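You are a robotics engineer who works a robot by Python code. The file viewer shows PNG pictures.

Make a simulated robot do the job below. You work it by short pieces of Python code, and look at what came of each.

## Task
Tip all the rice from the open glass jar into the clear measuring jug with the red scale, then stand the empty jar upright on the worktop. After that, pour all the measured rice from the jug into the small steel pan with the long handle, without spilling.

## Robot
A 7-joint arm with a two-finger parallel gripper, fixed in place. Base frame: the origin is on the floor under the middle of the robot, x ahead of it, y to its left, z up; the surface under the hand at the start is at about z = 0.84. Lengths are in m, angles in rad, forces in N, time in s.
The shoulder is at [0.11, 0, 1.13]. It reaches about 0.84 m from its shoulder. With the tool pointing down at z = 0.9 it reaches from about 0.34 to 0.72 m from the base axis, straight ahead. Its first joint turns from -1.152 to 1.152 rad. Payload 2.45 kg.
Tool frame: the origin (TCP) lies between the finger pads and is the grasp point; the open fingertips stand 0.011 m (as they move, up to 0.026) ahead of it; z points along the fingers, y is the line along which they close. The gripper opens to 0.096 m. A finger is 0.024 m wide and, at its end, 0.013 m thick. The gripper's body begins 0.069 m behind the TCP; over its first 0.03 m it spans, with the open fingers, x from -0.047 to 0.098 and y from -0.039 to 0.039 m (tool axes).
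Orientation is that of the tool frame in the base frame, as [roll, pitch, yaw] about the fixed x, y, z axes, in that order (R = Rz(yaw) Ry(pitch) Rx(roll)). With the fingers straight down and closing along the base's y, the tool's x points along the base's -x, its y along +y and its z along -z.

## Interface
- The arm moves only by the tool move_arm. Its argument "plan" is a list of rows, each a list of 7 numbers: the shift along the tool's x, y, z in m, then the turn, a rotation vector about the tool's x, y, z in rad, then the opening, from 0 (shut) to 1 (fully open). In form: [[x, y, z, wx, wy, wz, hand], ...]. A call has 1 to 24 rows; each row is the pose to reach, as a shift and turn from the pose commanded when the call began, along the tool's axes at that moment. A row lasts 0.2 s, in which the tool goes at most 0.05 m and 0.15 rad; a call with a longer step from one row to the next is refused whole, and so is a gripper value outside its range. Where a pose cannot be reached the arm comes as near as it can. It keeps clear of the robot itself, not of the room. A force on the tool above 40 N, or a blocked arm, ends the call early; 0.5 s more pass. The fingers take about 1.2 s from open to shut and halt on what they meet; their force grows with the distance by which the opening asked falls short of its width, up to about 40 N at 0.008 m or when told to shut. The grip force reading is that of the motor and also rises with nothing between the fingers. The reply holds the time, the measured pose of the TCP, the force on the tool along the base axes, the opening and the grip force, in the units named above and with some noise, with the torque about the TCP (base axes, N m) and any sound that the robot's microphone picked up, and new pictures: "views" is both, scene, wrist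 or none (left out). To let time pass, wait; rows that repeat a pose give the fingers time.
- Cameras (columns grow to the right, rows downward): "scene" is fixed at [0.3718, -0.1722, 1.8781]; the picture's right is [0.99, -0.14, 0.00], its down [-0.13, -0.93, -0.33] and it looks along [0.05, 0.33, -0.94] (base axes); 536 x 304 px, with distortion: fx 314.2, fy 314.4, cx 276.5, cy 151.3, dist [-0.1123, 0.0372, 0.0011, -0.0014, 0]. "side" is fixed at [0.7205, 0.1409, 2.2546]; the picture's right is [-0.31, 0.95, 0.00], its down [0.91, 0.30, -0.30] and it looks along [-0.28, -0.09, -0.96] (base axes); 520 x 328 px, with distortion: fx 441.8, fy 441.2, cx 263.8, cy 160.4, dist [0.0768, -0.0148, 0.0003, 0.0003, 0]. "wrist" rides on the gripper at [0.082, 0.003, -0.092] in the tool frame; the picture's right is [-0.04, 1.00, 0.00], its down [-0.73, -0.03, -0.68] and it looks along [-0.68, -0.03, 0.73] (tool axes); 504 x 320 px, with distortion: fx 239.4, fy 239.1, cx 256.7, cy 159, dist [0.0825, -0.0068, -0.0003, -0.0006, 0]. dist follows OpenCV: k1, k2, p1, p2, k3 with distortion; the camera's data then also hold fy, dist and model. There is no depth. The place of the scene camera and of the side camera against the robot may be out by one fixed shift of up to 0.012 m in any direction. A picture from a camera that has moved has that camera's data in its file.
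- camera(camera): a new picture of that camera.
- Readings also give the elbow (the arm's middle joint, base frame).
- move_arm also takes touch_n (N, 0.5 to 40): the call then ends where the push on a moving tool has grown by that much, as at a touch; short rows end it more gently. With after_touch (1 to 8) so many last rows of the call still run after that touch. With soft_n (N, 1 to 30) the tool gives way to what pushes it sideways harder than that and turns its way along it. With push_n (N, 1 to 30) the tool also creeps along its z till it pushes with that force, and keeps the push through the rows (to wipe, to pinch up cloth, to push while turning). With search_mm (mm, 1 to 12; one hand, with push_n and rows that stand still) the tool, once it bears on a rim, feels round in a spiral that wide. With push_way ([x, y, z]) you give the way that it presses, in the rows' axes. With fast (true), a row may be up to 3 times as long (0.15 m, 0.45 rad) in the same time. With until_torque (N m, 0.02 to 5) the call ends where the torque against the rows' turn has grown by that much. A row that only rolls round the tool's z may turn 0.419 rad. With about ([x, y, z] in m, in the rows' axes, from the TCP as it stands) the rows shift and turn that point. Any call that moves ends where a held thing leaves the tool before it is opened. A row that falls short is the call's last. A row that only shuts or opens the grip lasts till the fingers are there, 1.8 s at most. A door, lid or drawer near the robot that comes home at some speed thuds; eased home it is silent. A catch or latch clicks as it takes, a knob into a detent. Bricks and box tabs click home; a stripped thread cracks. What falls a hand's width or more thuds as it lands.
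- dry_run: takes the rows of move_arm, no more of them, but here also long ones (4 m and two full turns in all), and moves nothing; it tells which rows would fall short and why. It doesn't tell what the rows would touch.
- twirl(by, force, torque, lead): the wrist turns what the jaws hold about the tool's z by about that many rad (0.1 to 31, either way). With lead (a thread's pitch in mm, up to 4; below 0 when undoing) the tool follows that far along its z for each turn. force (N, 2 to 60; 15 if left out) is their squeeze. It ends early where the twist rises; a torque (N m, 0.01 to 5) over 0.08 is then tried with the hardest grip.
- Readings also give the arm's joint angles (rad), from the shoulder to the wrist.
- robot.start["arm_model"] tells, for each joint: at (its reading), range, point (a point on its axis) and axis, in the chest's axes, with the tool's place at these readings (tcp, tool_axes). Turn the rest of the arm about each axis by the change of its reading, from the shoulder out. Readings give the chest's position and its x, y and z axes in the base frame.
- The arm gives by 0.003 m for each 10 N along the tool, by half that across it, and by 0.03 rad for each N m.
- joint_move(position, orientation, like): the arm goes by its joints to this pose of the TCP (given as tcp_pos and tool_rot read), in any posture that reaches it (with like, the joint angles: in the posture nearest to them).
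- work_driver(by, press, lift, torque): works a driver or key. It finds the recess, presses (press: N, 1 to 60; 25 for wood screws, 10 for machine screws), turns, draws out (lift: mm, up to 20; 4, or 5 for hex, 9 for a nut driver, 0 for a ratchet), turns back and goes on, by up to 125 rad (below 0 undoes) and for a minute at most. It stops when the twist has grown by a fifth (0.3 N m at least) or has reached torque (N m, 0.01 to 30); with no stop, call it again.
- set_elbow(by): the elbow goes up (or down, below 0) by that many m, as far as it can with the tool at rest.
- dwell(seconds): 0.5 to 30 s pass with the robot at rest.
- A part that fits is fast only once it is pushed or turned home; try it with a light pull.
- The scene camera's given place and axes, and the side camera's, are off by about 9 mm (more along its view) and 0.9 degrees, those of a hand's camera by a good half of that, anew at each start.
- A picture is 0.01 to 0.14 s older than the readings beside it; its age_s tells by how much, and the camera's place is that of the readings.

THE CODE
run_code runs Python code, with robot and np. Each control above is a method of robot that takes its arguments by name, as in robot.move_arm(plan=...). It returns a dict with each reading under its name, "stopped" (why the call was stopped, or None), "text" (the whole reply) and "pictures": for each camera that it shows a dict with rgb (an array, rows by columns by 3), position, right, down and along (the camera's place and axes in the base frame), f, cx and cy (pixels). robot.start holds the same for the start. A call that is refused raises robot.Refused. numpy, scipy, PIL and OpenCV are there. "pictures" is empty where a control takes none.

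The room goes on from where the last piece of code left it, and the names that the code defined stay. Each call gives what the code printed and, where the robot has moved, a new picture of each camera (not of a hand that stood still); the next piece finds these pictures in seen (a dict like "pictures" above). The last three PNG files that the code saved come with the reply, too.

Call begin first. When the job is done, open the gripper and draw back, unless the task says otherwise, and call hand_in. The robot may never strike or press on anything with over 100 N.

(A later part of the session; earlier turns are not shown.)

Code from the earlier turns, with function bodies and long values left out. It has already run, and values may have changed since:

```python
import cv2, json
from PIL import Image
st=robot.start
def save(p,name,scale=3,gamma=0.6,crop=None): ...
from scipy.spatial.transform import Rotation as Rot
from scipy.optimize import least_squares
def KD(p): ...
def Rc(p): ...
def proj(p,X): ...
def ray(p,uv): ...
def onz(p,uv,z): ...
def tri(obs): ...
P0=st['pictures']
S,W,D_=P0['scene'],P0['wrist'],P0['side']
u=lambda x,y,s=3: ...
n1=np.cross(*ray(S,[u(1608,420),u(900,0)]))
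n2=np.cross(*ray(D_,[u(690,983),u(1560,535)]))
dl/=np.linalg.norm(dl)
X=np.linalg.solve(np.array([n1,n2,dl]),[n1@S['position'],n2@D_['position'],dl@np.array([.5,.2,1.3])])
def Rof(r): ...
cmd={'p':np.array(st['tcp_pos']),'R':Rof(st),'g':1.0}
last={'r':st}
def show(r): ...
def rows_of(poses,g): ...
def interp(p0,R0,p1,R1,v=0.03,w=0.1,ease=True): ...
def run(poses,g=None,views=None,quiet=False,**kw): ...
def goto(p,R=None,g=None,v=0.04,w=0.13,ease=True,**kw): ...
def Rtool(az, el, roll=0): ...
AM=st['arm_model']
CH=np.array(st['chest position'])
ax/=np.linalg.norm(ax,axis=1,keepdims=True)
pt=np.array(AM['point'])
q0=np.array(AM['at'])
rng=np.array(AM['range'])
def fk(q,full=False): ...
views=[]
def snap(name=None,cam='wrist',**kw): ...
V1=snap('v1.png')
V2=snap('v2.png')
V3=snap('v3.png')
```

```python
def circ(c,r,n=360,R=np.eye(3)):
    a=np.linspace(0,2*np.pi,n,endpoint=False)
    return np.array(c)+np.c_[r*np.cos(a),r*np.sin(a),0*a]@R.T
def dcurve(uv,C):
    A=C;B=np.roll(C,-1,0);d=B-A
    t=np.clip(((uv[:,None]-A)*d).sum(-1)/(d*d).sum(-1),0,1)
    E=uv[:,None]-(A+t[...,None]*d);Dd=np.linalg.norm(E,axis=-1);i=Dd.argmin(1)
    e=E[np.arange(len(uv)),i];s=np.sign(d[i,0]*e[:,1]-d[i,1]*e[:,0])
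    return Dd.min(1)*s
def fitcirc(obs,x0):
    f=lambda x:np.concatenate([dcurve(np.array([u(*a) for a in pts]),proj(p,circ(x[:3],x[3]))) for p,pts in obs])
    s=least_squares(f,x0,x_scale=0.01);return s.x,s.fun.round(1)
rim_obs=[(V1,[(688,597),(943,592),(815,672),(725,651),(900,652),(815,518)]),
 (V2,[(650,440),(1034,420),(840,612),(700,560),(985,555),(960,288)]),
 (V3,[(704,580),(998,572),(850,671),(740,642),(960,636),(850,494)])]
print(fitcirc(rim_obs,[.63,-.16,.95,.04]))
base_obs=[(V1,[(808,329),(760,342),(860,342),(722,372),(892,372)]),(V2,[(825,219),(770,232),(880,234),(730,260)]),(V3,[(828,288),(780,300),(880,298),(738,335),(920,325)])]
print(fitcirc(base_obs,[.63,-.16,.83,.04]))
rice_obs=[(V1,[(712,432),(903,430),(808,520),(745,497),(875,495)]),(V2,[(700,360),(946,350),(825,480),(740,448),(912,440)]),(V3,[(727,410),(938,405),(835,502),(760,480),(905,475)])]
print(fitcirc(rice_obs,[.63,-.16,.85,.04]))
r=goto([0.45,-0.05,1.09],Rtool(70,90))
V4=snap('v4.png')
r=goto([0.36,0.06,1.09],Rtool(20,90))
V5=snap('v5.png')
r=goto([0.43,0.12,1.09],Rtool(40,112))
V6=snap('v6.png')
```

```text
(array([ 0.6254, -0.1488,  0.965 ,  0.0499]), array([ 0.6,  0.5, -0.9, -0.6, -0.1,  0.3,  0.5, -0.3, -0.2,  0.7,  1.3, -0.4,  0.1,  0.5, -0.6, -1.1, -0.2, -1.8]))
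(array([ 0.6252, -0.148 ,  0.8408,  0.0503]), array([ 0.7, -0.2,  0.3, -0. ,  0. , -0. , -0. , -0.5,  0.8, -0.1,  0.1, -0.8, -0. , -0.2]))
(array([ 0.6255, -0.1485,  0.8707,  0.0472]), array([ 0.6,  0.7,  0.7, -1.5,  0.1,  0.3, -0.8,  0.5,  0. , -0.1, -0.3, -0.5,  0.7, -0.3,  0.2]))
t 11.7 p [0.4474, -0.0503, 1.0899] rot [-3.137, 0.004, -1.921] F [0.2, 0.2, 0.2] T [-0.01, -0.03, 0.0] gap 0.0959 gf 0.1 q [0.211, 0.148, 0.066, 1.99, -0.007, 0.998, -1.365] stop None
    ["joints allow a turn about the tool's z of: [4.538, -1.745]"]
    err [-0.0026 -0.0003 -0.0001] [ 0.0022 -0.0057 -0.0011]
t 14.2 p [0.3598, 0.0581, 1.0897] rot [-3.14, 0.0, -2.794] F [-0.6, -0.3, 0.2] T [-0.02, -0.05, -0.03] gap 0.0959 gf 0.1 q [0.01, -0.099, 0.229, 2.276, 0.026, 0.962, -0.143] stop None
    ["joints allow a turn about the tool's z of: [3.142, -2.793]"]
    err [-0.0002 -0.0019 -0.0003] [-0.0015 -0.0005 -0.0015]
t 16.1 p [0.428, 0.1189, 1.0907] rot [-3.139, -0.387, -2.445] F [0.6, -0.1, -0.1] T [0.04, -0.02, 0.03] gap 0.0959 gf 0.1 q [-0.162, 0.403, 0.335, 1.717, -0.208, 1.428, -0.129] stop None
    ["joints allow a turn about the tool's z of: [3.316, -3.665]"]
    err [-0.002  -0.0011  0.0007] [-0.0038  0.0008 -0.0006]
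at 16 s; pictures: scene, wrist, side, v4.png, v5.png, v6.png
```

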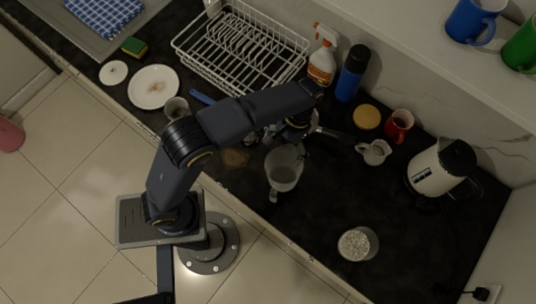

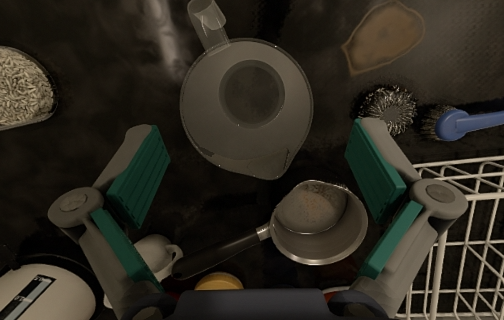

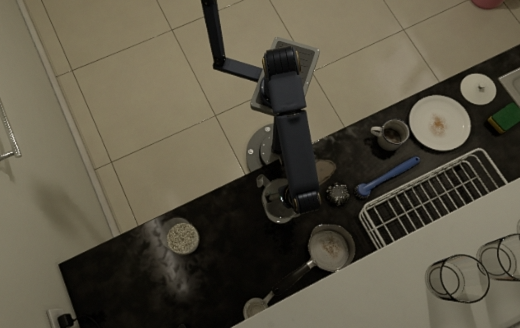

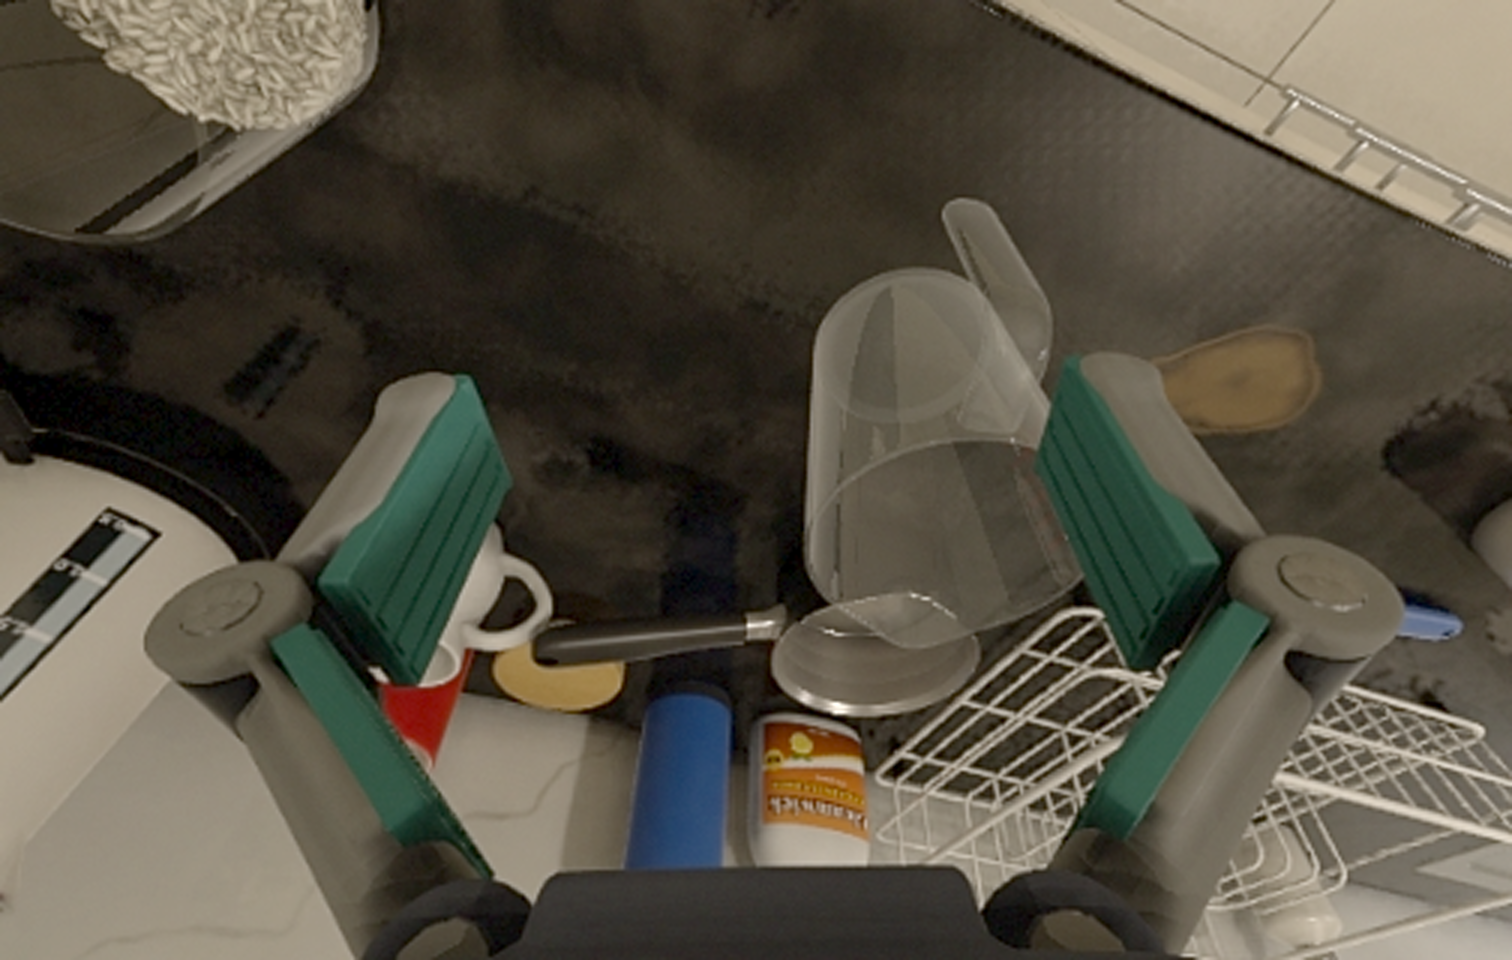

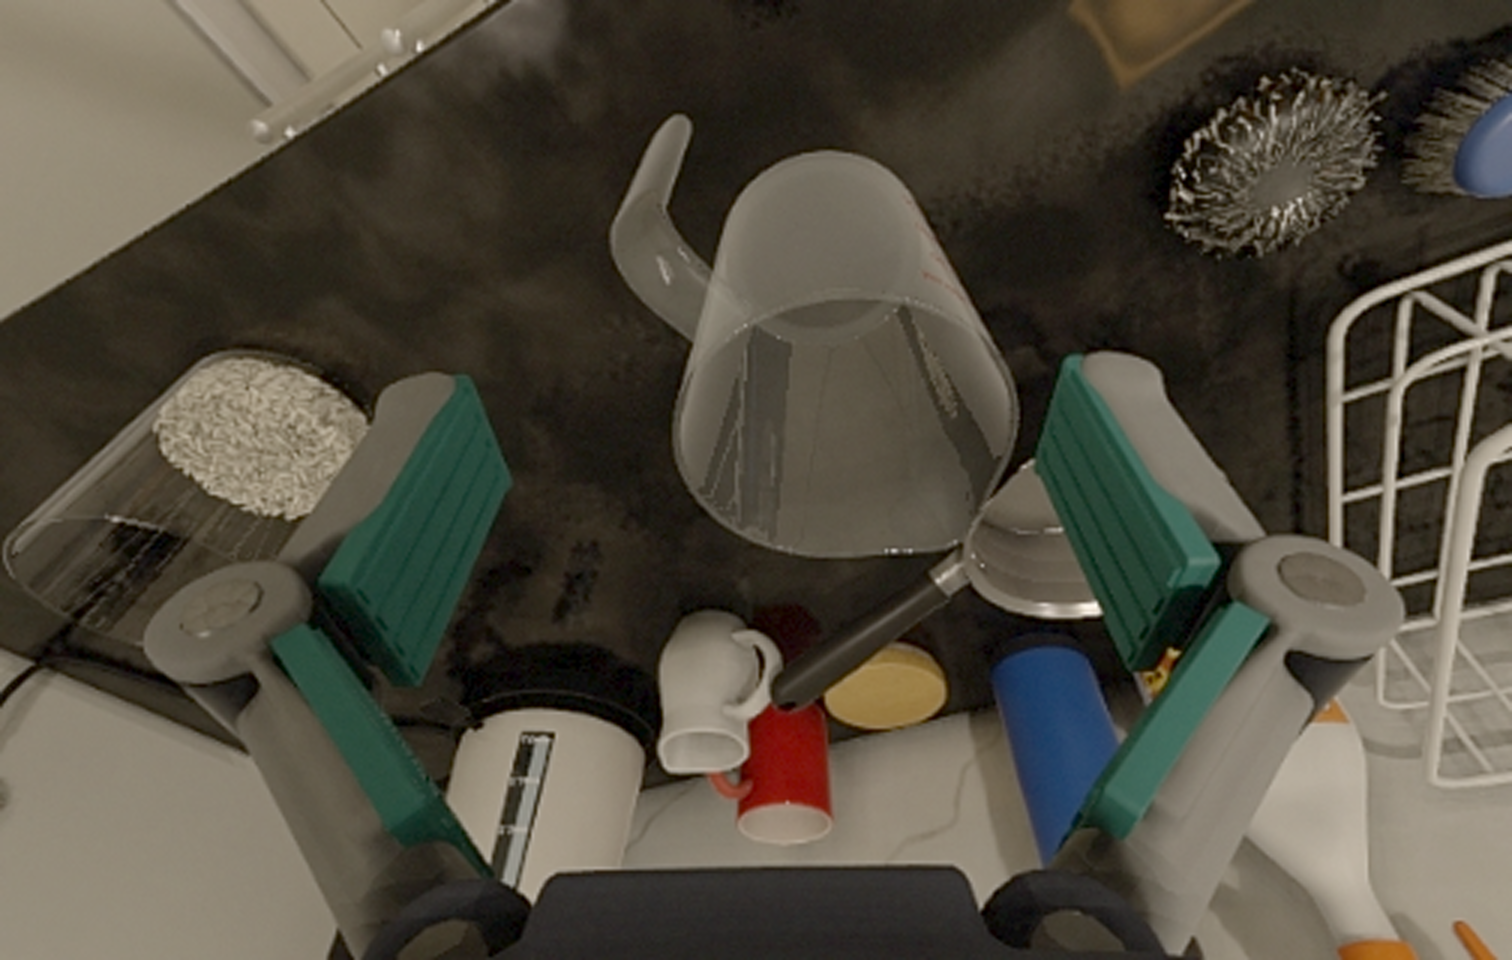

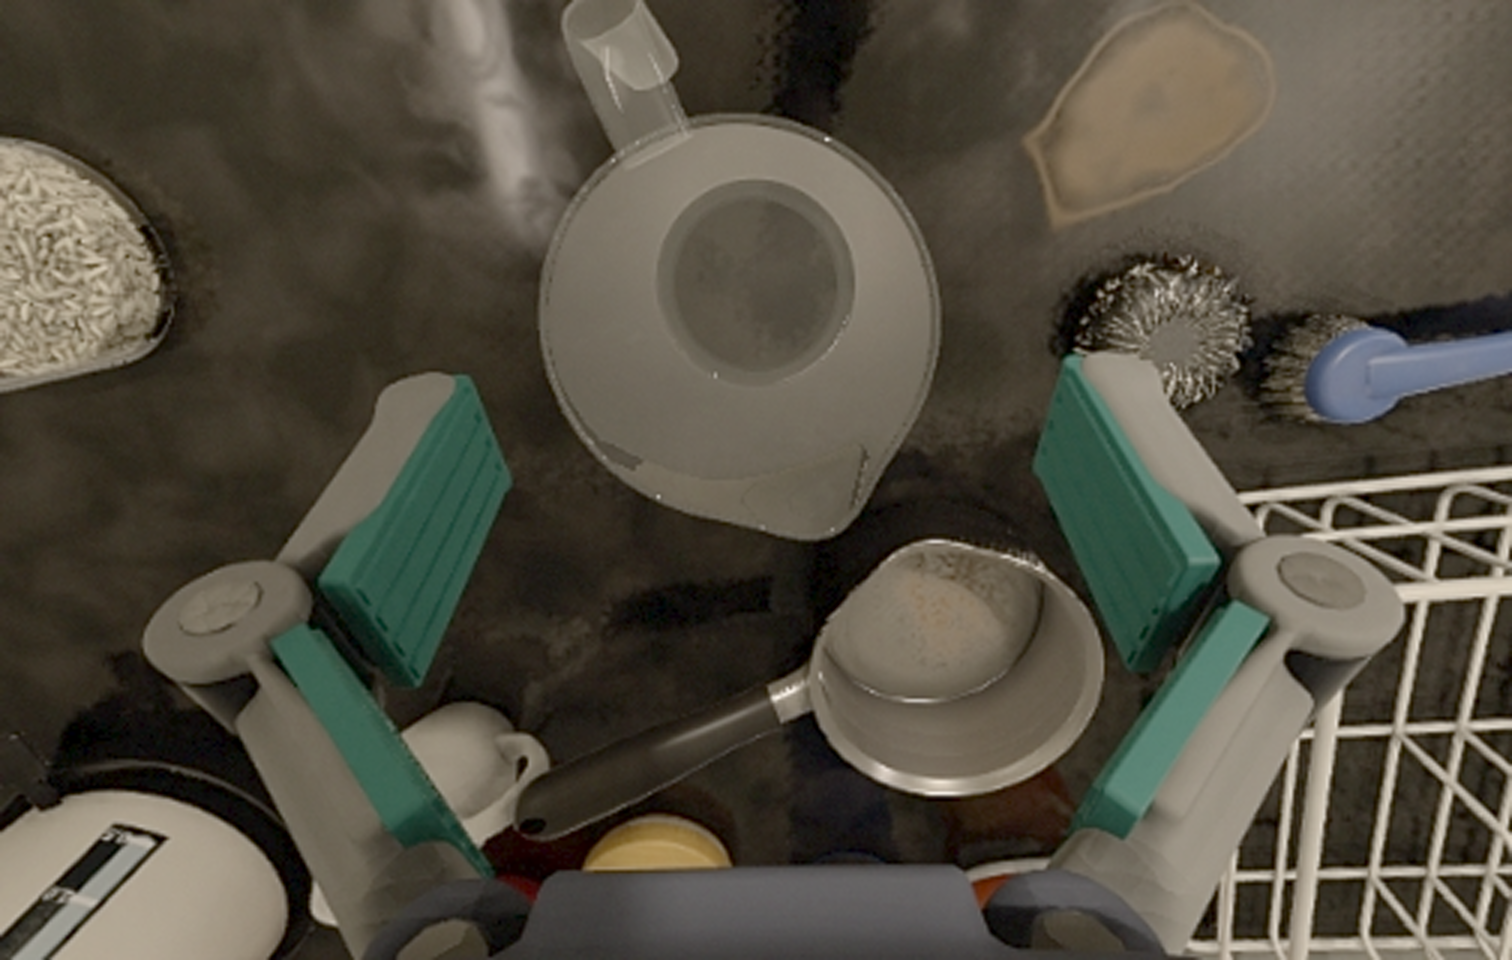

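```python
jrim=[(V4,[(805,545),(830,488),(900,449),(980,439),(825,598),(1050,600)]),
 (V5,[(674,432),(1018,420),(850,287),(745,318),(950,315),(700,505),(770,547)]),
 (V6,[(539,305),(941,315),(735,113),(600,168),(880,172),(575,425),(640,490),(925,395)])]
print('jug rim',fitcirc(jrim,[.43,.1,.97,.06]))
jb=[(V4,[(912,267),(860,281),(960,280),(822,325)]),(V5,[(828,150),(780,163),(875,163),(742,198)]),(V6,[(657,280),(855,280),(755,180),(755,385)])]
print('jug base',fitcirc(jb,[.43,.1,.84,.04]))
print('spout',tri([(V4,u(922,647)),(V6,u(835,537)),(W,u(708,210))]))
print('handle end',tri([(V4,u(962,200)),(V5,u(680,115))]))
# pad corners in tool frame
camT=dict(V1);r0=st
Rs=Rof(st);ps=np.array(st['tcp_pos'])
cT=dict(W);cT['position']=Rs.T@(W['position']-ps)
for k in('right','down','along'): cT[k]=Rs.T@W[k]
print(cT['position'],Rc(cT))
for y,pts in((-0.048,[(468,377),(511,483),(416,685),(352,580)]),(0.048,[(1066,358),(1034,467),(1130,670),(1185,565)])):
    d=ray(cT,[u(*a) for a in pts]);t=(y-cT['position'][1])/d[:,1];print(cT['position']+d*t[:,None])
r=goto([0.47,0.25,1.04],Rtool(60,105))
V7=snap('v7.png')
r=goto([0.42,0.26,1.07],Rtool(10,90))
V8=snap('v8.png')
r=goto([0.40,0.10,1.09],Rtool(10,90))
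r=goto([0.36,0.055,1.06],Rtool(-30,80))
V9=snap('v9.png')
```

```text
jug rim (array([0.4329, 0.109 , 0.9848, 0.0607]), array([ 0.4,  1.1, -0.6, -2.4,  0.9, -0.7, -1. ,  0. ,  1.3,  0.7, -0.6, -0.1, -0.5,  0.6,  0.1,  0. ,  0.2,  0.3, -0.3,  0.1, -0.5]))
jug base (array([0.4334, 0.1095, 0.8353, 0.0494]), array([-0.7,  0.2, -1.8,  0.1,  1.1,  0.5,  0.6, -0. ,  0.6, -0.5, -0.1, -0.2]))
spout (array([0.4641, 0.1723, 0.9878]), [[-0.8, 0.9], [0.1, -1.9], [0.4, -0.0]])
handle end (array([0.3872, 0.0289, 0.8545]), [[1.1, -1.7], [0.8, 2.0]])
[ 0.0827  0.0023 -0.092 ] [[-0.0418  0.9991 -0.0017]
 [-0.7337 -0.0319 -0.6787]
 [-0.6781 -0.0271  0.7345]]
[[ 0.0184 -0.048   0.0033]
 [-0.0045 -0.048   0.0033]
 [-0.0013 -0.048  -0.0392]
 [ 0.0192 -0.048  -0.0381]]
[[ 0.0141  0.048   0.0091]
 [-0.0103  0.048   0.0094]
 [-0.0073  0.048  -0.0358]
 [ 0.0148  0.048  -0.0358]]
t 17.6 p [0.4696, 0.2507, 1.0401] rot [3.14, -0.265, -2.095] F [0.3, 0.3, -0.7] T [-0.01, 0.01, 0.03] gap 0.0959 gf 0.1 q [-0.394, 0.684, 0.41, 1.429, -0.339, 1.347, -0.173] stop None
    ["joints allow a turn about the tool's z of: [3.665, -3.316]"]
    err [-0.0004  0.0007  0.0001] [-0.002   0.0029 -0.001 ]
t 20.2 p [0.4187, 0.2578, 1.0699] rot [3.14, 0.003, -2.971] F [-0.7, -0.1, 0.5] T [-0.02, -0.04, 0.02] gap 0.0959 gf 0.0 q [-0.459, 0.363, 0.297, 1.789, -0.122, 1.007, 0.632] stop None
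    ["joints allow a turn about the tool's z of: [2.618, -4.363]"]
    err [-0.0013 -0.0022 -0.0001] [ 0.0021 -0.0027 -0.0039]
t 21.8 p [0.3991, 0.0982, 1.0913] rot [3.138, 0.003, -2.969] F [0.8, -0.7, -0.5] T [0.01, 0.01, 0.0] gap 0.0959 gf 0.1 q [-0.152, 0.047, 0.178, 2.119, -0.005, 0.974, 0.161] stop None
    ["joints allow a turn about the tool's z of: [2.793, -3.142]"]
    err [-0.0009 -0.0018  0.0013] [ 0.0041 -0.0023 -0.0019]
t 24.0 p [0.3586, 0.054, 1.0589] rot [-3.139, 0.176, 2.617] F [-0.1, -0.7, 0.2] T [-0.02, -0.04, -0.03] gap 0.0959 gf 0.1 q [-0.11, -0.119, 0.204, 2.429, -0.162, 0.719, 0.956] stop None
    ["joints allow a turn about the tool's z of: [2.094, -4.014]"]
    err [-0.0014 -0.001  -0.0011] [-0.0029  0.     -0.0014]
at 24 s; pictures: scene, wrist, side, v7.png, v8.png, v9.png
```

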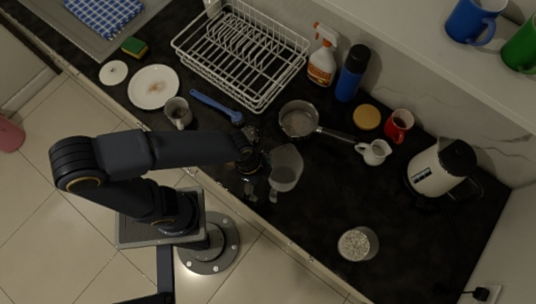

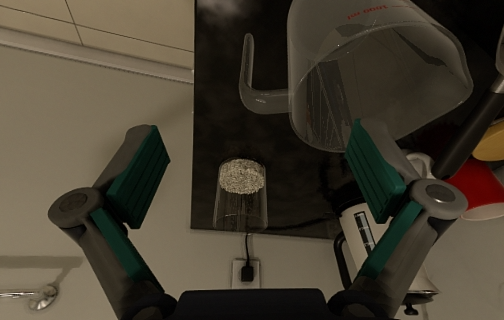

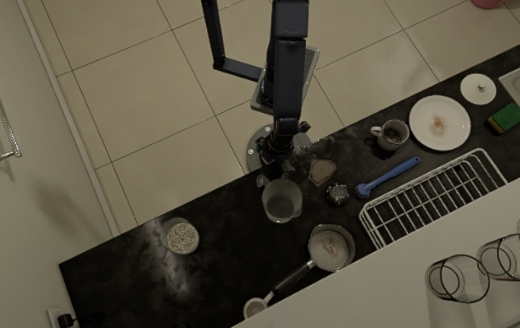

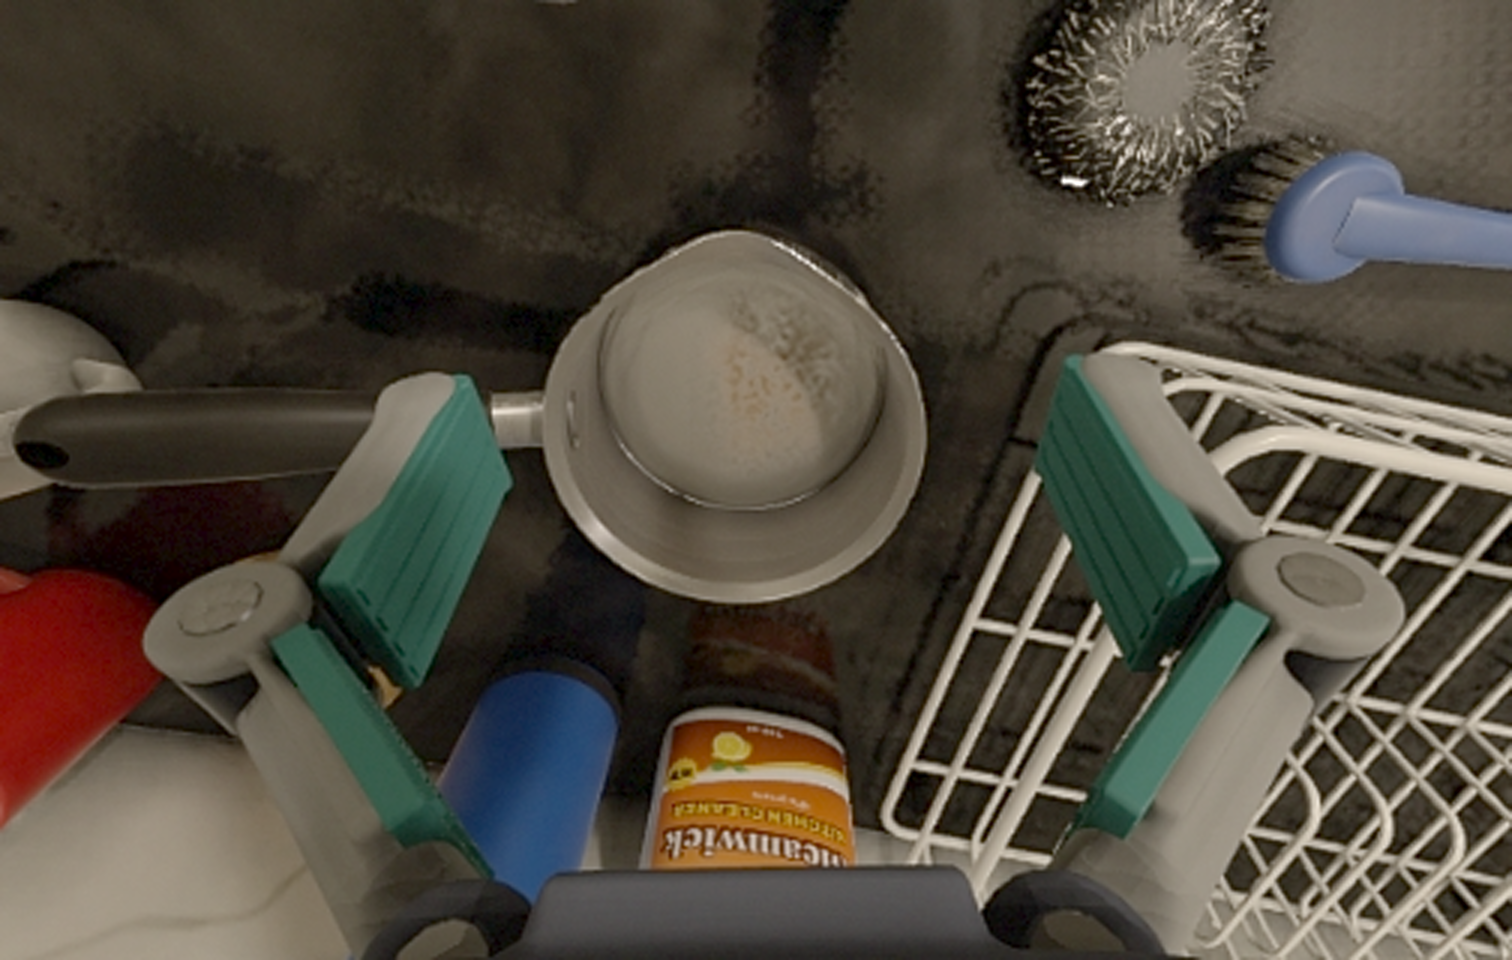

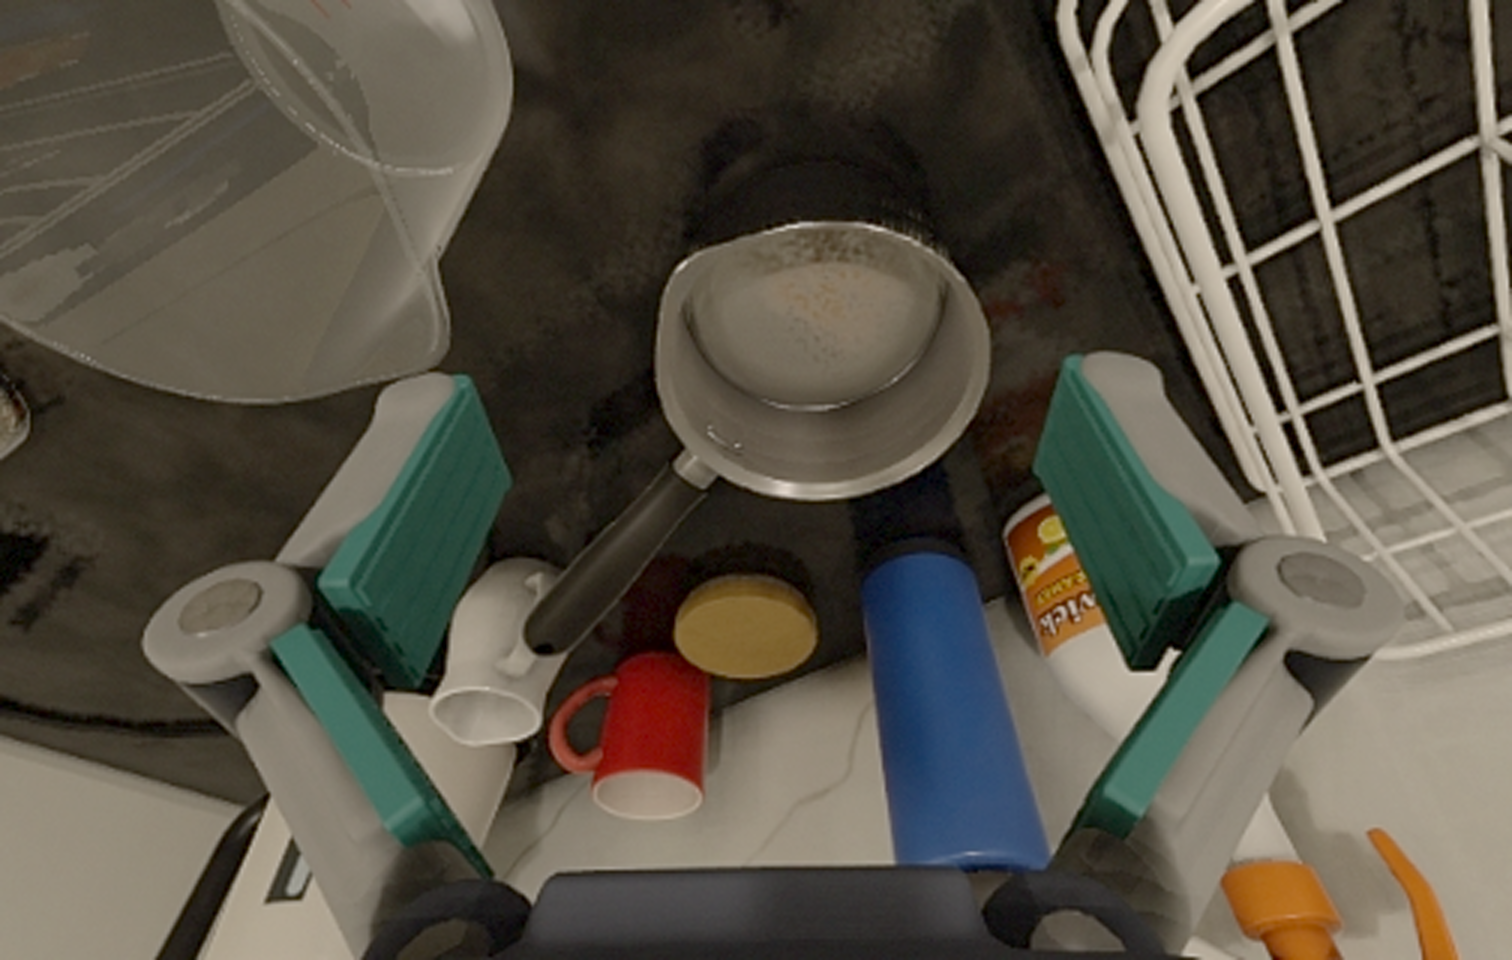

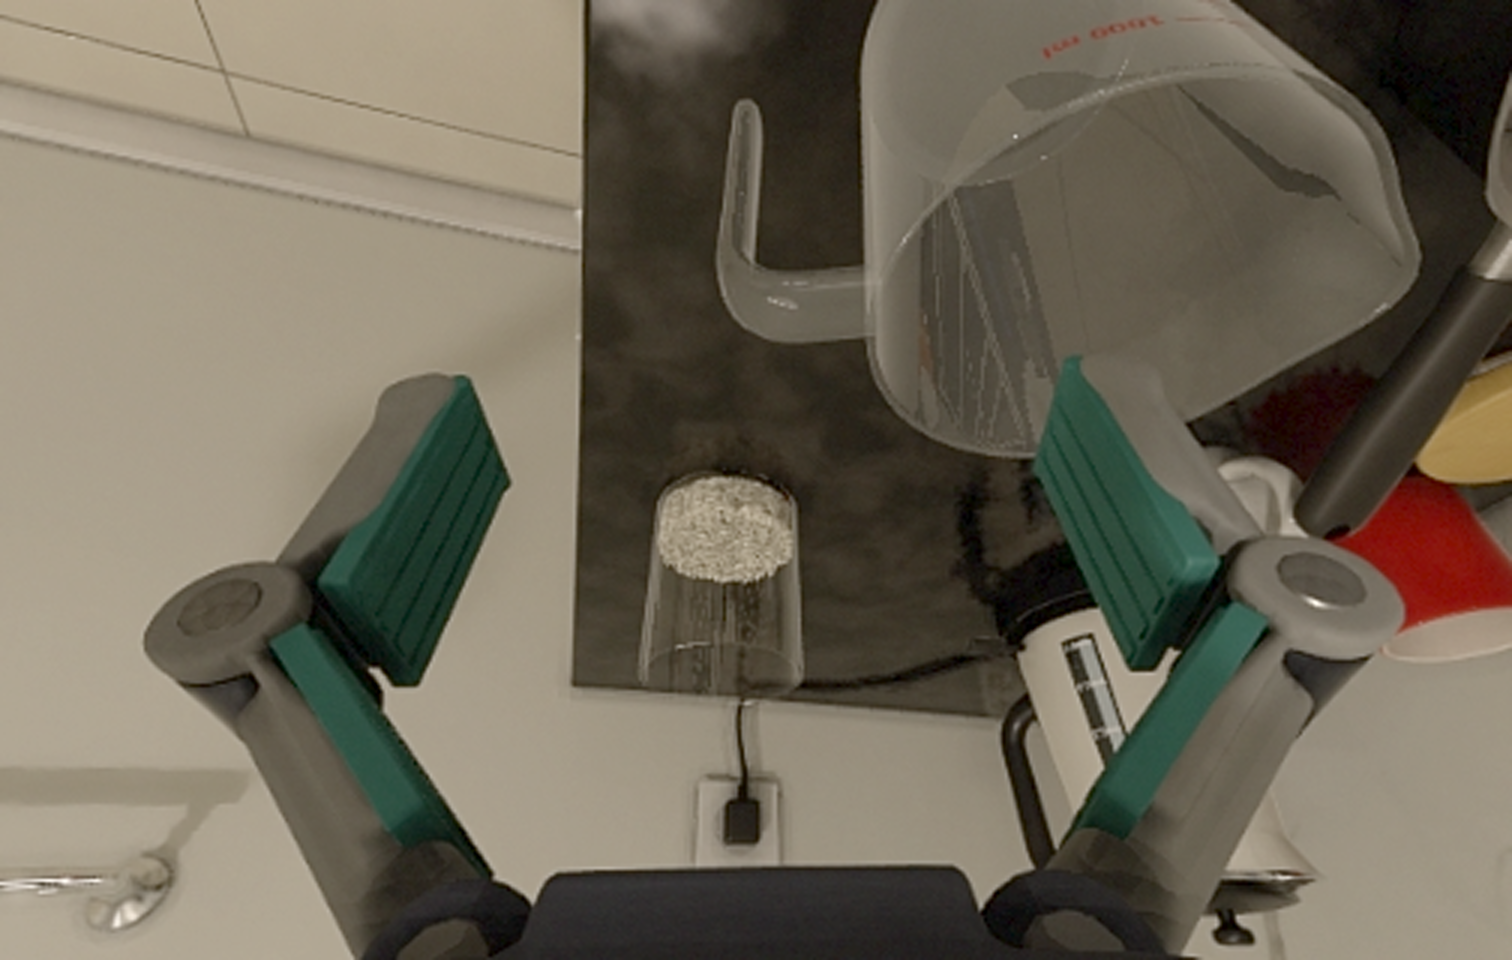

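```python
Rct=Rc(cT);pct=cT['position'].copy()
def corr(p,e):
    # tool pose from nominal camera pose, then corrected camera
    Rt=Rc(p).T@Rct  # tool axes in base
    q=dict(p);q['position']=p['position']+Rt@e[:3]
    Rn=Rct@Rot.from_rotvec(e[3:6]).as_matrix().T@Rt.T
    q['right'],q['down'],q['along']=Rn
    return q
prim=[(V7,[(543,420),(927,430),(745,602),(600,548),(885,545),(565,348),(905,350)]),
      (V8,[(990,350),(815,499),(725,477),(940,452),(662,400),(900,233),(965,285)]),
      (V6,[(1104,665),(945,797),(850,762),(1060,760),(808,685),(1075,592)]),
      (W,[(1009,200),(895,318),(975,275),(955,116),(805,265)]),
      (V4,[(772,660),(870,716),(979,660)])]
jrim+= [(V9,[(868,345),(905,415),(1020,458),(1150,70),(1020,120),(925,210)]),(V8,[(255,402),(130,372)]),(W,[(462,110),(500,195),(600,255)])]
rim_obs+=[(V9,[(640,668),(803,668),(720,697)])]
base_obs+=[(V9,[(728,468)])]
ptobs={'spout':[(V4,(922,647)),(V6,(835,537)),(W,(708,210)),(V9,(1419,265)),(V8,(446,357))],
 'hend':[(V4,(960,201)),(V5,(680,115)),(V9,(745,100))],
 'hole':[(V6,(533,827)),(V7,(42,454)),(V8,(543,648)),(V5,(787,706)),(V9,(1340,531)),(W,(738,449))],
 'corner':[(V1,(573,732)),(V9,(572,686)),(W,(98,497))],
 'tile':[(V1,(247,100)),(V2,(296,283)),(V9,(226,72))],
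 'stain':[(V5,(1123,85)),(V6,(1056,228))],
}
p_init=[tri([(p,u(*a)) for p,a in o])[0] for o in ptobs.values()]
for k,o in ptobs.items(): print(k,tri([(p,u(*a)) for p,a in o]))
circs=[rim_obs,base_obs,jrim,jb,prim]
c_init=[[.625,-.148,.965,.05],[.625,-.148,.84,.05],[.433,.109,.985,.06],[.433,.109,.84,.05],[.52,.29,.9,.068]]
padpx=[(468,377),(511,483),(1066,358),(1034,467),(416,685),(352,580),(1130,670),(1185,565)]
def res(x):
    e=x[:6];out=[e[:3]/0.004,e[3:]/0.008]
    for i,obs in enumerate(circs):
        c=x[6+4*i:10+4*i]
        for p,pts in obs: out.append(dcurve(np.array([u(*a) for a in pts]),proj(corr(p,e),circ(c[:3],c[3],120))))
    for i,o in enumerate(ptobs.values()):
        X=x[26+3*i:29+3*i]
        for p,a in o: out.append(proj(corr(p,e),X)[0]-u(*a))
    w,z1,w2,z2=x[-4:]
    Pp=np.array([[w,-.048,z1],[-w,-.048,z1],[w,.048,z1],[-w,.048,z1],[-w2,-.048,z2],[w2,-.048,z2],[-w2,.048,z2],[w2,.048,z2]])
    out.append((proj(corr(cT,e),Pp)-np.array([u(*a) for a in padpx])).ravel()*0.5)
    out.append([(z1-0.010)/0.001,(w-0.012)/0.001])
    return np.concatenate(out)
x0=np.r_[np.zeros(6),np.ravel(c_init),np.ravel(p_init),.012,.01,.011,-.035]
s=least_squares(res,x0,x_scale=0.01,loss='soft_l1')
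E=s.x[:6];print('E',E,'rms',s.fun.std());print(s.x[6:26].reshape(-1,4));print(dict(zip(ptobs,s.x[26:-4].reshape(-1,3))),s.x[-4:]);print(s.fun[-18:])
```

```text
spout (array([0.4637, 0.174 , 0.9852]), [[-0.5, -0.1], [1.5, -2.3], [1.4, -0.9], [-4.4, 8.1], [1.9, -1.0]])
hend (array([0.3869, 0.0284, 0.8543]), [[1.9, -2.5], [0.5, 1.6], [1.6, 0.8]])
hole (array([0.6822, 0.1728, 0.9399]), [[1.0, -2.5], [3.0, -2.2], [0.7, 1.1], [0.4, 0.1], [-1.7, 2.2], [0.8, 0.7]])
corner (array([ 0.8086, -0.4846,  0.8368]), [[-0.9, -0.8], [0.4, 0.4], [0.3, 0.3]])
tile (array([ 0.3   , -0.8543, -0.0291]), [[-0.8, -0.9], [0.4, 0.3], [0.2, 0.5]])
stain (array([0.3249, 0.2051, 0.8357]), [[0.4, -0.1], [-0.3, -0.0]])
E [-0.0045  0.0008  0.0047 -0.0017  0.0025 -0.0044] rms 0.9623164990488513
[[ 0.6262 -0.1476  0.9621  0.0491]
 [ 0.6258 -0.1464  0.8372  0.0486]
 [ 0.4329  0.111   0.9822  0.0596]
 [ 0.4334  0.1115  0.8338  0.0486]
 [ 0.5123  0.2958  0.9084  0.0687]]
{'spout': array([0.4657, 0.1756, 0.9814]), 'hend': array([0.3874, 0.0299, 0.8581]), 'hole': array([0.6854, 0.1763, 0.9337]), 'corner': array([ 0.812 , -0.4783,  0.833 ]), 'tile': array([ 0.3072, -0.8466, -0.0275]), 'stain': array([0.3263, 0.2043, 0.8386])} [ 0.0119  0.0108  0.0114 -0.0315]
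[ 0.2556  0.258   0.125   0.3623  0.1208  0.1422  0.0737  0.4413  2.1185  0.7189  1.3573  1.0135 -1.3349  0.4829 -1.0409 -0.1587  0.8228 -0.1235]
at 24 s; pictures: none, as the robot has not moved
```

```python
JAR=np.array([0.626,-0.1472]);JR=0.049;ZT=0.837;JH=0.125
JUG=np.array([0.433,0.111]);GR=0.0596;GZ=0.982
PAN=np.array([0.5123,0.2958]);PR=0.0687;PZ=0.908
mid=rng.mean(1);half=(rng[:,1]-rng[:,0])/2
def jac(q):
    p,R,pts,axs=fk(q,True)
    return p,R,np.r_[np.cross(axs,p-pts).T,axs.T]
def ik(p,R,q,it=60,ns=0.15):
    q=np.array(q,float)
    for k in range(it):
        pp,RR,J=jac(q)
        e=np.r_[p-pp,Rot.from_matrix(R@RR.T).as_rotvec()*0.3];J=J.copy();J[3:]*=0.3
        Ji=J.T@np.linalg.inv(J@J.T+1e-4*np.eye(6))
        m=np.minimum(q-rng[:,0],rng[:,1]-q)
        g=-np.sign(q-mid)*np.exp(-m/0.25)
        dq=Ji@e+(np.eye(7)-np.linalg.pinv(J)@J)@g*(ns if k<it-8 else 0)
        dq*=min(1,0.3/(np.abs(dq).max()+1e-9))
        q=np.clip(q+dq,rng[:,0],rng[:,1])
    pp,RR=fk(q)
    return q,np.linalg.norm(p-pp)+0.3*np.linalg.norm(Rot.from_matrix(R@RR.T).as_rotvec()),np.minimum(q-rng[:,0],rng[:,1]-q).min()
def jarpose(psi,th,lip,side=1,depth=0.022):
    d=np.array([np.cos(np.radians(psi)),np.sin(np.radians(psi)),0]);z=np.array([0,0,1.]);t=np.radians(th)
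    a=np.sin(t)*d+np.cos(t)*z; n=np.cos(t)*d-np.sin(t)*z  # n: from grip to lip
    p=lip-n*(2*JR-0.0015)-a*depth
    zt=-a;yt=side*n
    return p,np.c_[np.cross(yt,zt),yt,zt]
import time;t0=time.time()
for psi in(-110,-90,-70,-50,-30,130,150,170):
  for side in(1,-1):
    d=np.array([np.cos(np.radians(psi)),np.sin(np.radians(psi)),0])
    q=np.array([-0.2,0.4,0,1.7,0,1.0,0]);out=[]
    for th in(0,30,60,80,100,115,130):
        lip=np.r_[JUG,GZ]-d*0.02+[0,0,0.03+0.09*max(0,1-th/60)]
        p,R=jarpose(psi,th,lip,side);q,e,m=ik(p,R,q,40);out.append('%.2f%s'%(m,'!' if e>2e-3 else ''))
    print(psi,side,out,q.round(2),fk(q,True)[2][[3,5]].round(2).tolist())
print(time.time()-t0)
```

```text
-110 1 ['0.89', '0.52', '0.05', '0.00!', '0.00!', '0.00!', '0.00!'] [ 1.12  2.06  1.21  2.4  -0.16  0.9  -3.  ] [[0.26, -0.24, 0.97], [0.35, 0.04, 1.0]]
-110 -1 ['0.67', '0.53', '0.23', '0.15', '0.15', '0.21', '0.29'] [ 0.83  1.23  0.55  2.26  1.31  1.7  -1.72] [[0.33, -0.22, 1.22], [0.37, -0.07, 0.96]]
-90 1 ['0.73', '0.41', '0.08', '0.00!', '0.00!', '0.00!', '0.00!'] [ 1.12  2.06  1.47  2.1  -0.15  0.97 -3.  ] [[0.26, -0.24, 0.98], [0.45, -0.01, 1.01]]
-90 -1 ['0.68', '0.53', '0.36', '0.34', '0.38', '0.36', '0.30'] [ 0.82  1.26  0.63  2.04  1.11  1.71 -1.32] [[0.34, -0.22, 1.21], [0.43, -0.08, 0.96]]
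-70 1 ['0.00!', '0.29', '0.49', '0.40', '0.33', '0.31', '0.26'] [0.8  1.38 0.79 1.8  0.89 1.75 2.22] [[0.35, -0.22, 1.17], [0.5, -0.07, 0.96]]
-70 -1 ['0.62', '0.52', '0.49', '0.53', '0.38', '0.33', '0.27'] [ 0.81  1.39  0.81  1.8   0.88  1.73 -0.91] [[0.35, -0.22, 1.17], [0.5, -0.07, 0.96]]
-50 1 ['0.00!', '0.51', '0.50', '0.30', '0.24', '0.20', '0.14'] [0.72 1.53 0.97 1.57 0.71 1.86 2.59] [[0.37, -0.2, 1.13], [0.56, -0.04, 0.96]]
-50 -1 ['0.48', '0.51', '0.59', '0.37', '0.28', '0.25', '0.20'] [ 0.77  1.6   1.06  1.57  0.64  1.81 -0.47] [[0.36, -0.21, 1.11], [0.56, -0.04, 0.96]]
-30 1 ['0.26', '0.50', '0.38', '0.17', '0.07', '0.00', '0.00!'] [0.59 1.67 1.14 1.36 0.59 2.01 2.94] [[0.39, -0.16, 1.09], [0.6, 0.02, 0.96]]
-30 -1 ['0.34', '0.50', '0.41', '0.20', '0.11', '0.08', '0.05'] [ 0.64  1.8   1.32  1.36  0.47  1.96 -0.06] [[0.38, -0.16, 1.05], [0.6, 0.02, 0.96]]
130 1 ['0.78', '0.53', '0.34', '0.32', '0.18', '0.05', '0.00!'] [-1.12  1.11 -0.26  2.06 -1.28  2.01  1.5 ] [[0.25, 0.27, 1.25], [0.32, 0.25, 0.96]]
130 -1 ['0.66', '0.00', '0.00!', '0.00!', '0.00!', '0.00!', '0.00!'] [-1.12  0.97 -0.6   2.35 -1.08  1.44  3.  ] [[0.25, 0.24, 1.29], [0.34, 0.14, 1.03]]
150 1 ['0.90', '0.53', '0.22', '0.13', '0.13', '0.05', '0.00!'] [-1.12  1.11 -0.23  2.28 -1.44  2.01  1.83] [[0.25, 0.27, 1.25], [0.28, 0.2, 0.96]]
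150 -1 ['0.70', '0.23', '0.00!', '0.00!', '0.00!', '0.00!', '0.00!'] [-0.52  1.52  0.45  1.83 -0.66  2.01 -0.13] [[0.39, 0.17, 1.12], [0.29, 0.26, 0.85]]
170 1 ['0.90', '0.54', '0.12', '0.00!', '0.00!', '0.00!', '0.00!'] [-1.12  1.19 -0.3   2.46 -1.58  2.01  2.22] [[0.25, 0.27, 1.22], [0.25, 0.13, 0.96]]
170 -1 ['0.70', '0.54', '0.00!', '0.00!', '0.00!', '0.00!', '0.00!'] [ 0.55  1.45  0.32  2.57 -2.86  2.01  3.  ] [[0.39, -0.16, 1.14], [0.24, -0.0, 0.94]]
3.1842126846313477
at 24 s; pictures: none, as the robot has not moved
```

```python
def overlay(p,curves,name,scale=3,gamma=0.6,crop=None,wrist=True):
    q=corr(p,E) if wrist else p
    im=(255*(p['rgb']/255.)**gamma).astype(np.uint8)
    im=cv2.resize(im,None,fx=scale,fy=scale,interpolation=cv2.INTER_CUBIC)
    cols=[(255,0,0),(0,255,0),(0,128,255),(255,255,0),(255,0,255),(0,255,255)]
    for i,C in enumerate(curves):
        C=np.atleast_2d(C);c=(C-q['position'])@Rc(q).T;C=C[(c[:,2]>0.01)&(np.hypot(c[:,0],c[:,1])<1.6*c[:,2])]
        if len(C)==0: continue
        for a in (proj(q,C)+.5)*scale-.5: cv2.circle(im,(int(round(a[0])),int(round(a[1]))),1 if len(C)>4 else 3,cols[i%6],-1)
    if crop: im=im[crop[1]*scale:crop[3]*scale,crop[0]*scale:crop[2]*scale]
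    Image.fromarray(im).save(name)
r=goto([0.45,-0.02,1.10],Rtool(0,90))
AZ=20
ydir=np.array([-np.sin(np.radians(AZ)),np.cos(np.radians(AZ))])
GP=JAR+ydir*(JR-0.0018)
r=goto([*GP,1.01],Rtool(AZ,90),g=0.35)
r=robot.dwell(seconds=1.5);show(r);F0=np.array(r['ft_force']);T0=np.array(r['ft_torque'])
V=snap()
overlay(V,[circ([*JAR,ZT+JH],JR,60),circ([*JAR,ZT],JR,60),np.array([[*GP,z] for z in(1.01,0.962,0.94)])],'o.png')
```

```text
t 25.8 p [0.4506, -0.0213, 1.0999] rot [3.138, 0.0, 3.138] F [-0.7, 0.3, -0.6] T [0.0, 0.03, 0.01] gap 0.0959 gf 0.1 q [0.047, 0.136, -0.019, 1.976, 0.007, 1.03, -0.066] stop None
    ["joints allow a turn about the tool's z of: [3.142, -2.967]"]
    err [ 0.0006 -0.0013 -0.0001] [ 0.0036 -0.     -0.0036]
t 27.7 p [0.6094, -0.1044, 1.0107] rot [3.138, -0.003, -2.795] F [0.7, -0.9, 0.0] T [0.0, 0.02, 0.0] gap 0.0346 gf 0.0 q [0.216, 0.738, 0.014, 1.349, -0.009, 1.056, -0.55] stop None
    ["joints allow a turn about the tool's z of: [4.014, -2.967]"]
    err [-0.0005 -0.0016  0.0007] [ 0.0024  0.004  -0.0025]
t 29.4 p [0.6092, -0.1042, 1.0109] rot [3.139, -0.001, -2.795] F [0.4, -0.7, 0.1] T [0.0, -0.02, 0.02] gap 0.0346 gf 0.1 q [0.215, 0.737, 0.014, 1.353, -0.009, 1.052, -0.548] stop None
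    ['mean force: [-0.11, -0.09, -0.12]']
at 29 s; pictures: scene, wrist, side, o.png
```

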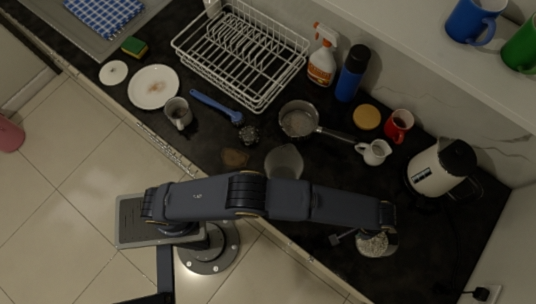

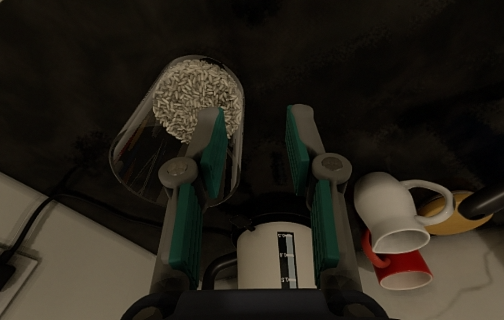

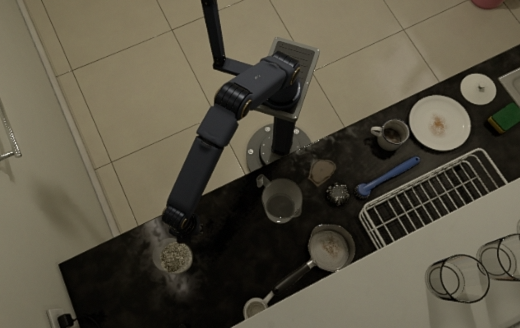

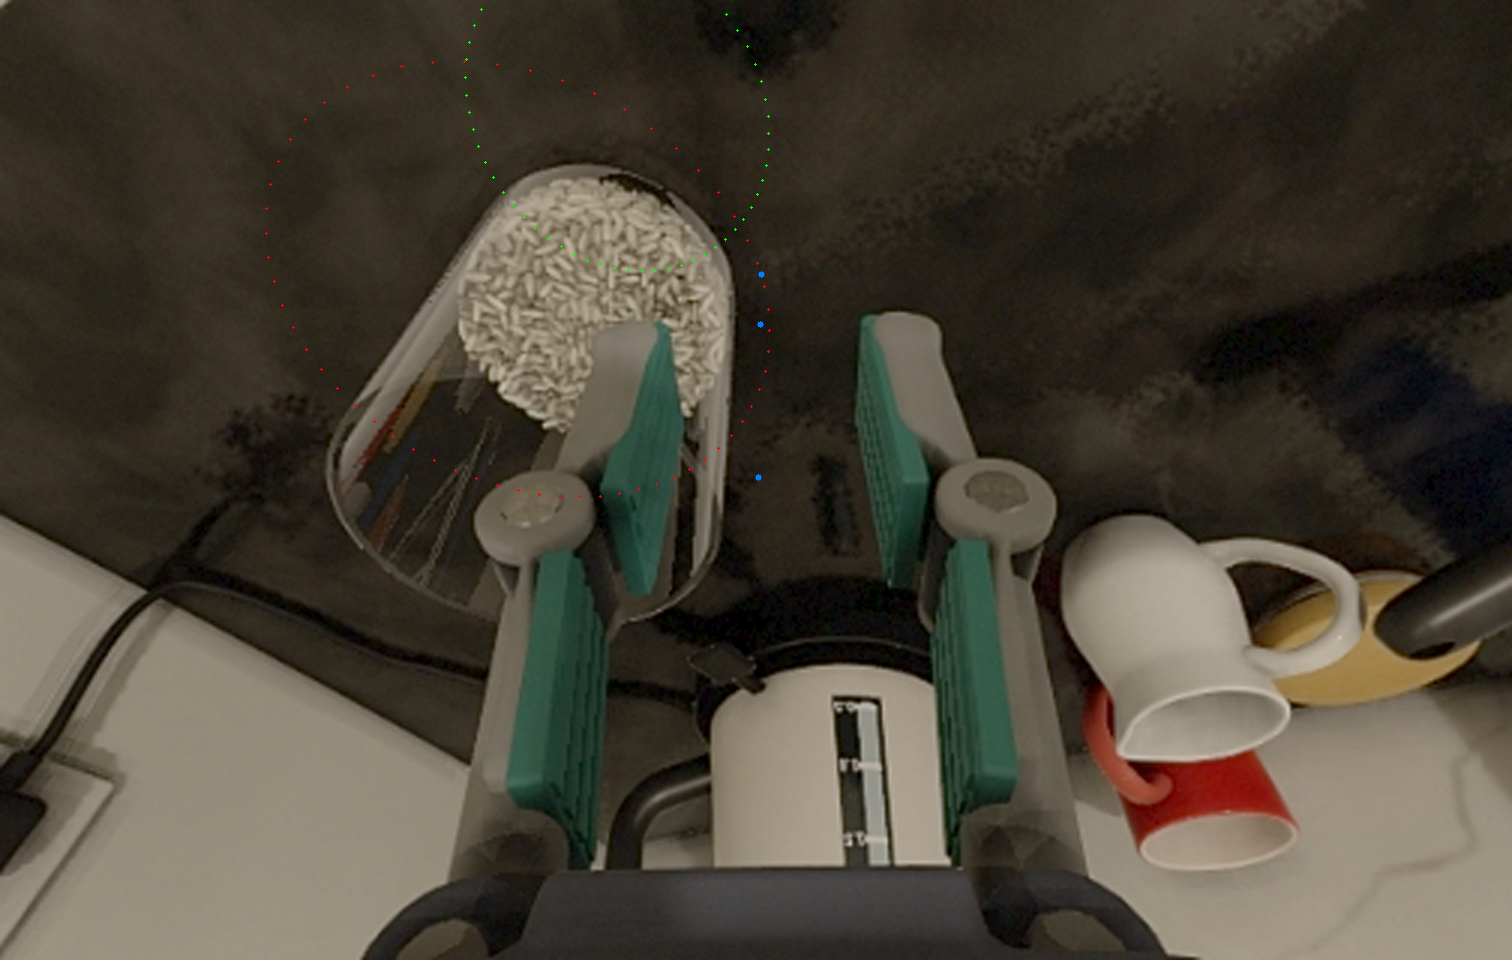

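```python
V10=V
rim2=[(V10,[(325,468),(345,535),(420,592),(690,590),(722,520),(440,376),(350,415)])]
f=lambda x:np.concatenate([dcurve(np.array([u(*a) for a in rim2[0][1]]),proj(corr(V10,E),circ([x[0],x[1],ZT+JH],JR))),dcurve(np.array([u(*a) for a in [(585,165),(520,182),(660,182),(715,232)]]),proj(corr(V10,E),circ([x[0],x[1],ZT],JR)))])
s=least_squares(f,[.68,-.14],x_scale=.01);print(s.x,s.fun.round(1),'shift',s.x-JAR)
r=robot.dwell(seconds=3);show(r)
V=snap();S1=snap(cam='scene');D1=snap(cam='side')
overlay(V,[circ([*s.x,ZT+JH],JR,60),circ([*s.x,ZT],JR,60)],'o.png')
save(np.vstack([S['rgb'],S1['rgb']]),'s.png',scale=2);save(np.vstack([D_['rgb'],D1['rgb']]),'d.png',scale=2)
```

```text
[ 0.6864 -0.1421] [ 0.8  1.2 -0.9 -0.5  1.2 -1.   0.3 -0.6 -0.2  0.5  0.7] shift [0.0604 0.0051]
t 32.4 p [0.6092, -0.1042, 1.0109] rot [3.139, -0.001, -2.795] F [-0.6, 0.3, -0.3] T [-0.01, 0.0, 0.02] gap 0.0346 gf 0.1 q [0.215, 0.737, 0.014, 1.353, -0.009, 1.052, -0.548] stop None
    ['mean force: [0.05, 0.07, 0.15]']
at 32 s; pictures: scene, wrist, side, o.png, s.png, d.png
```

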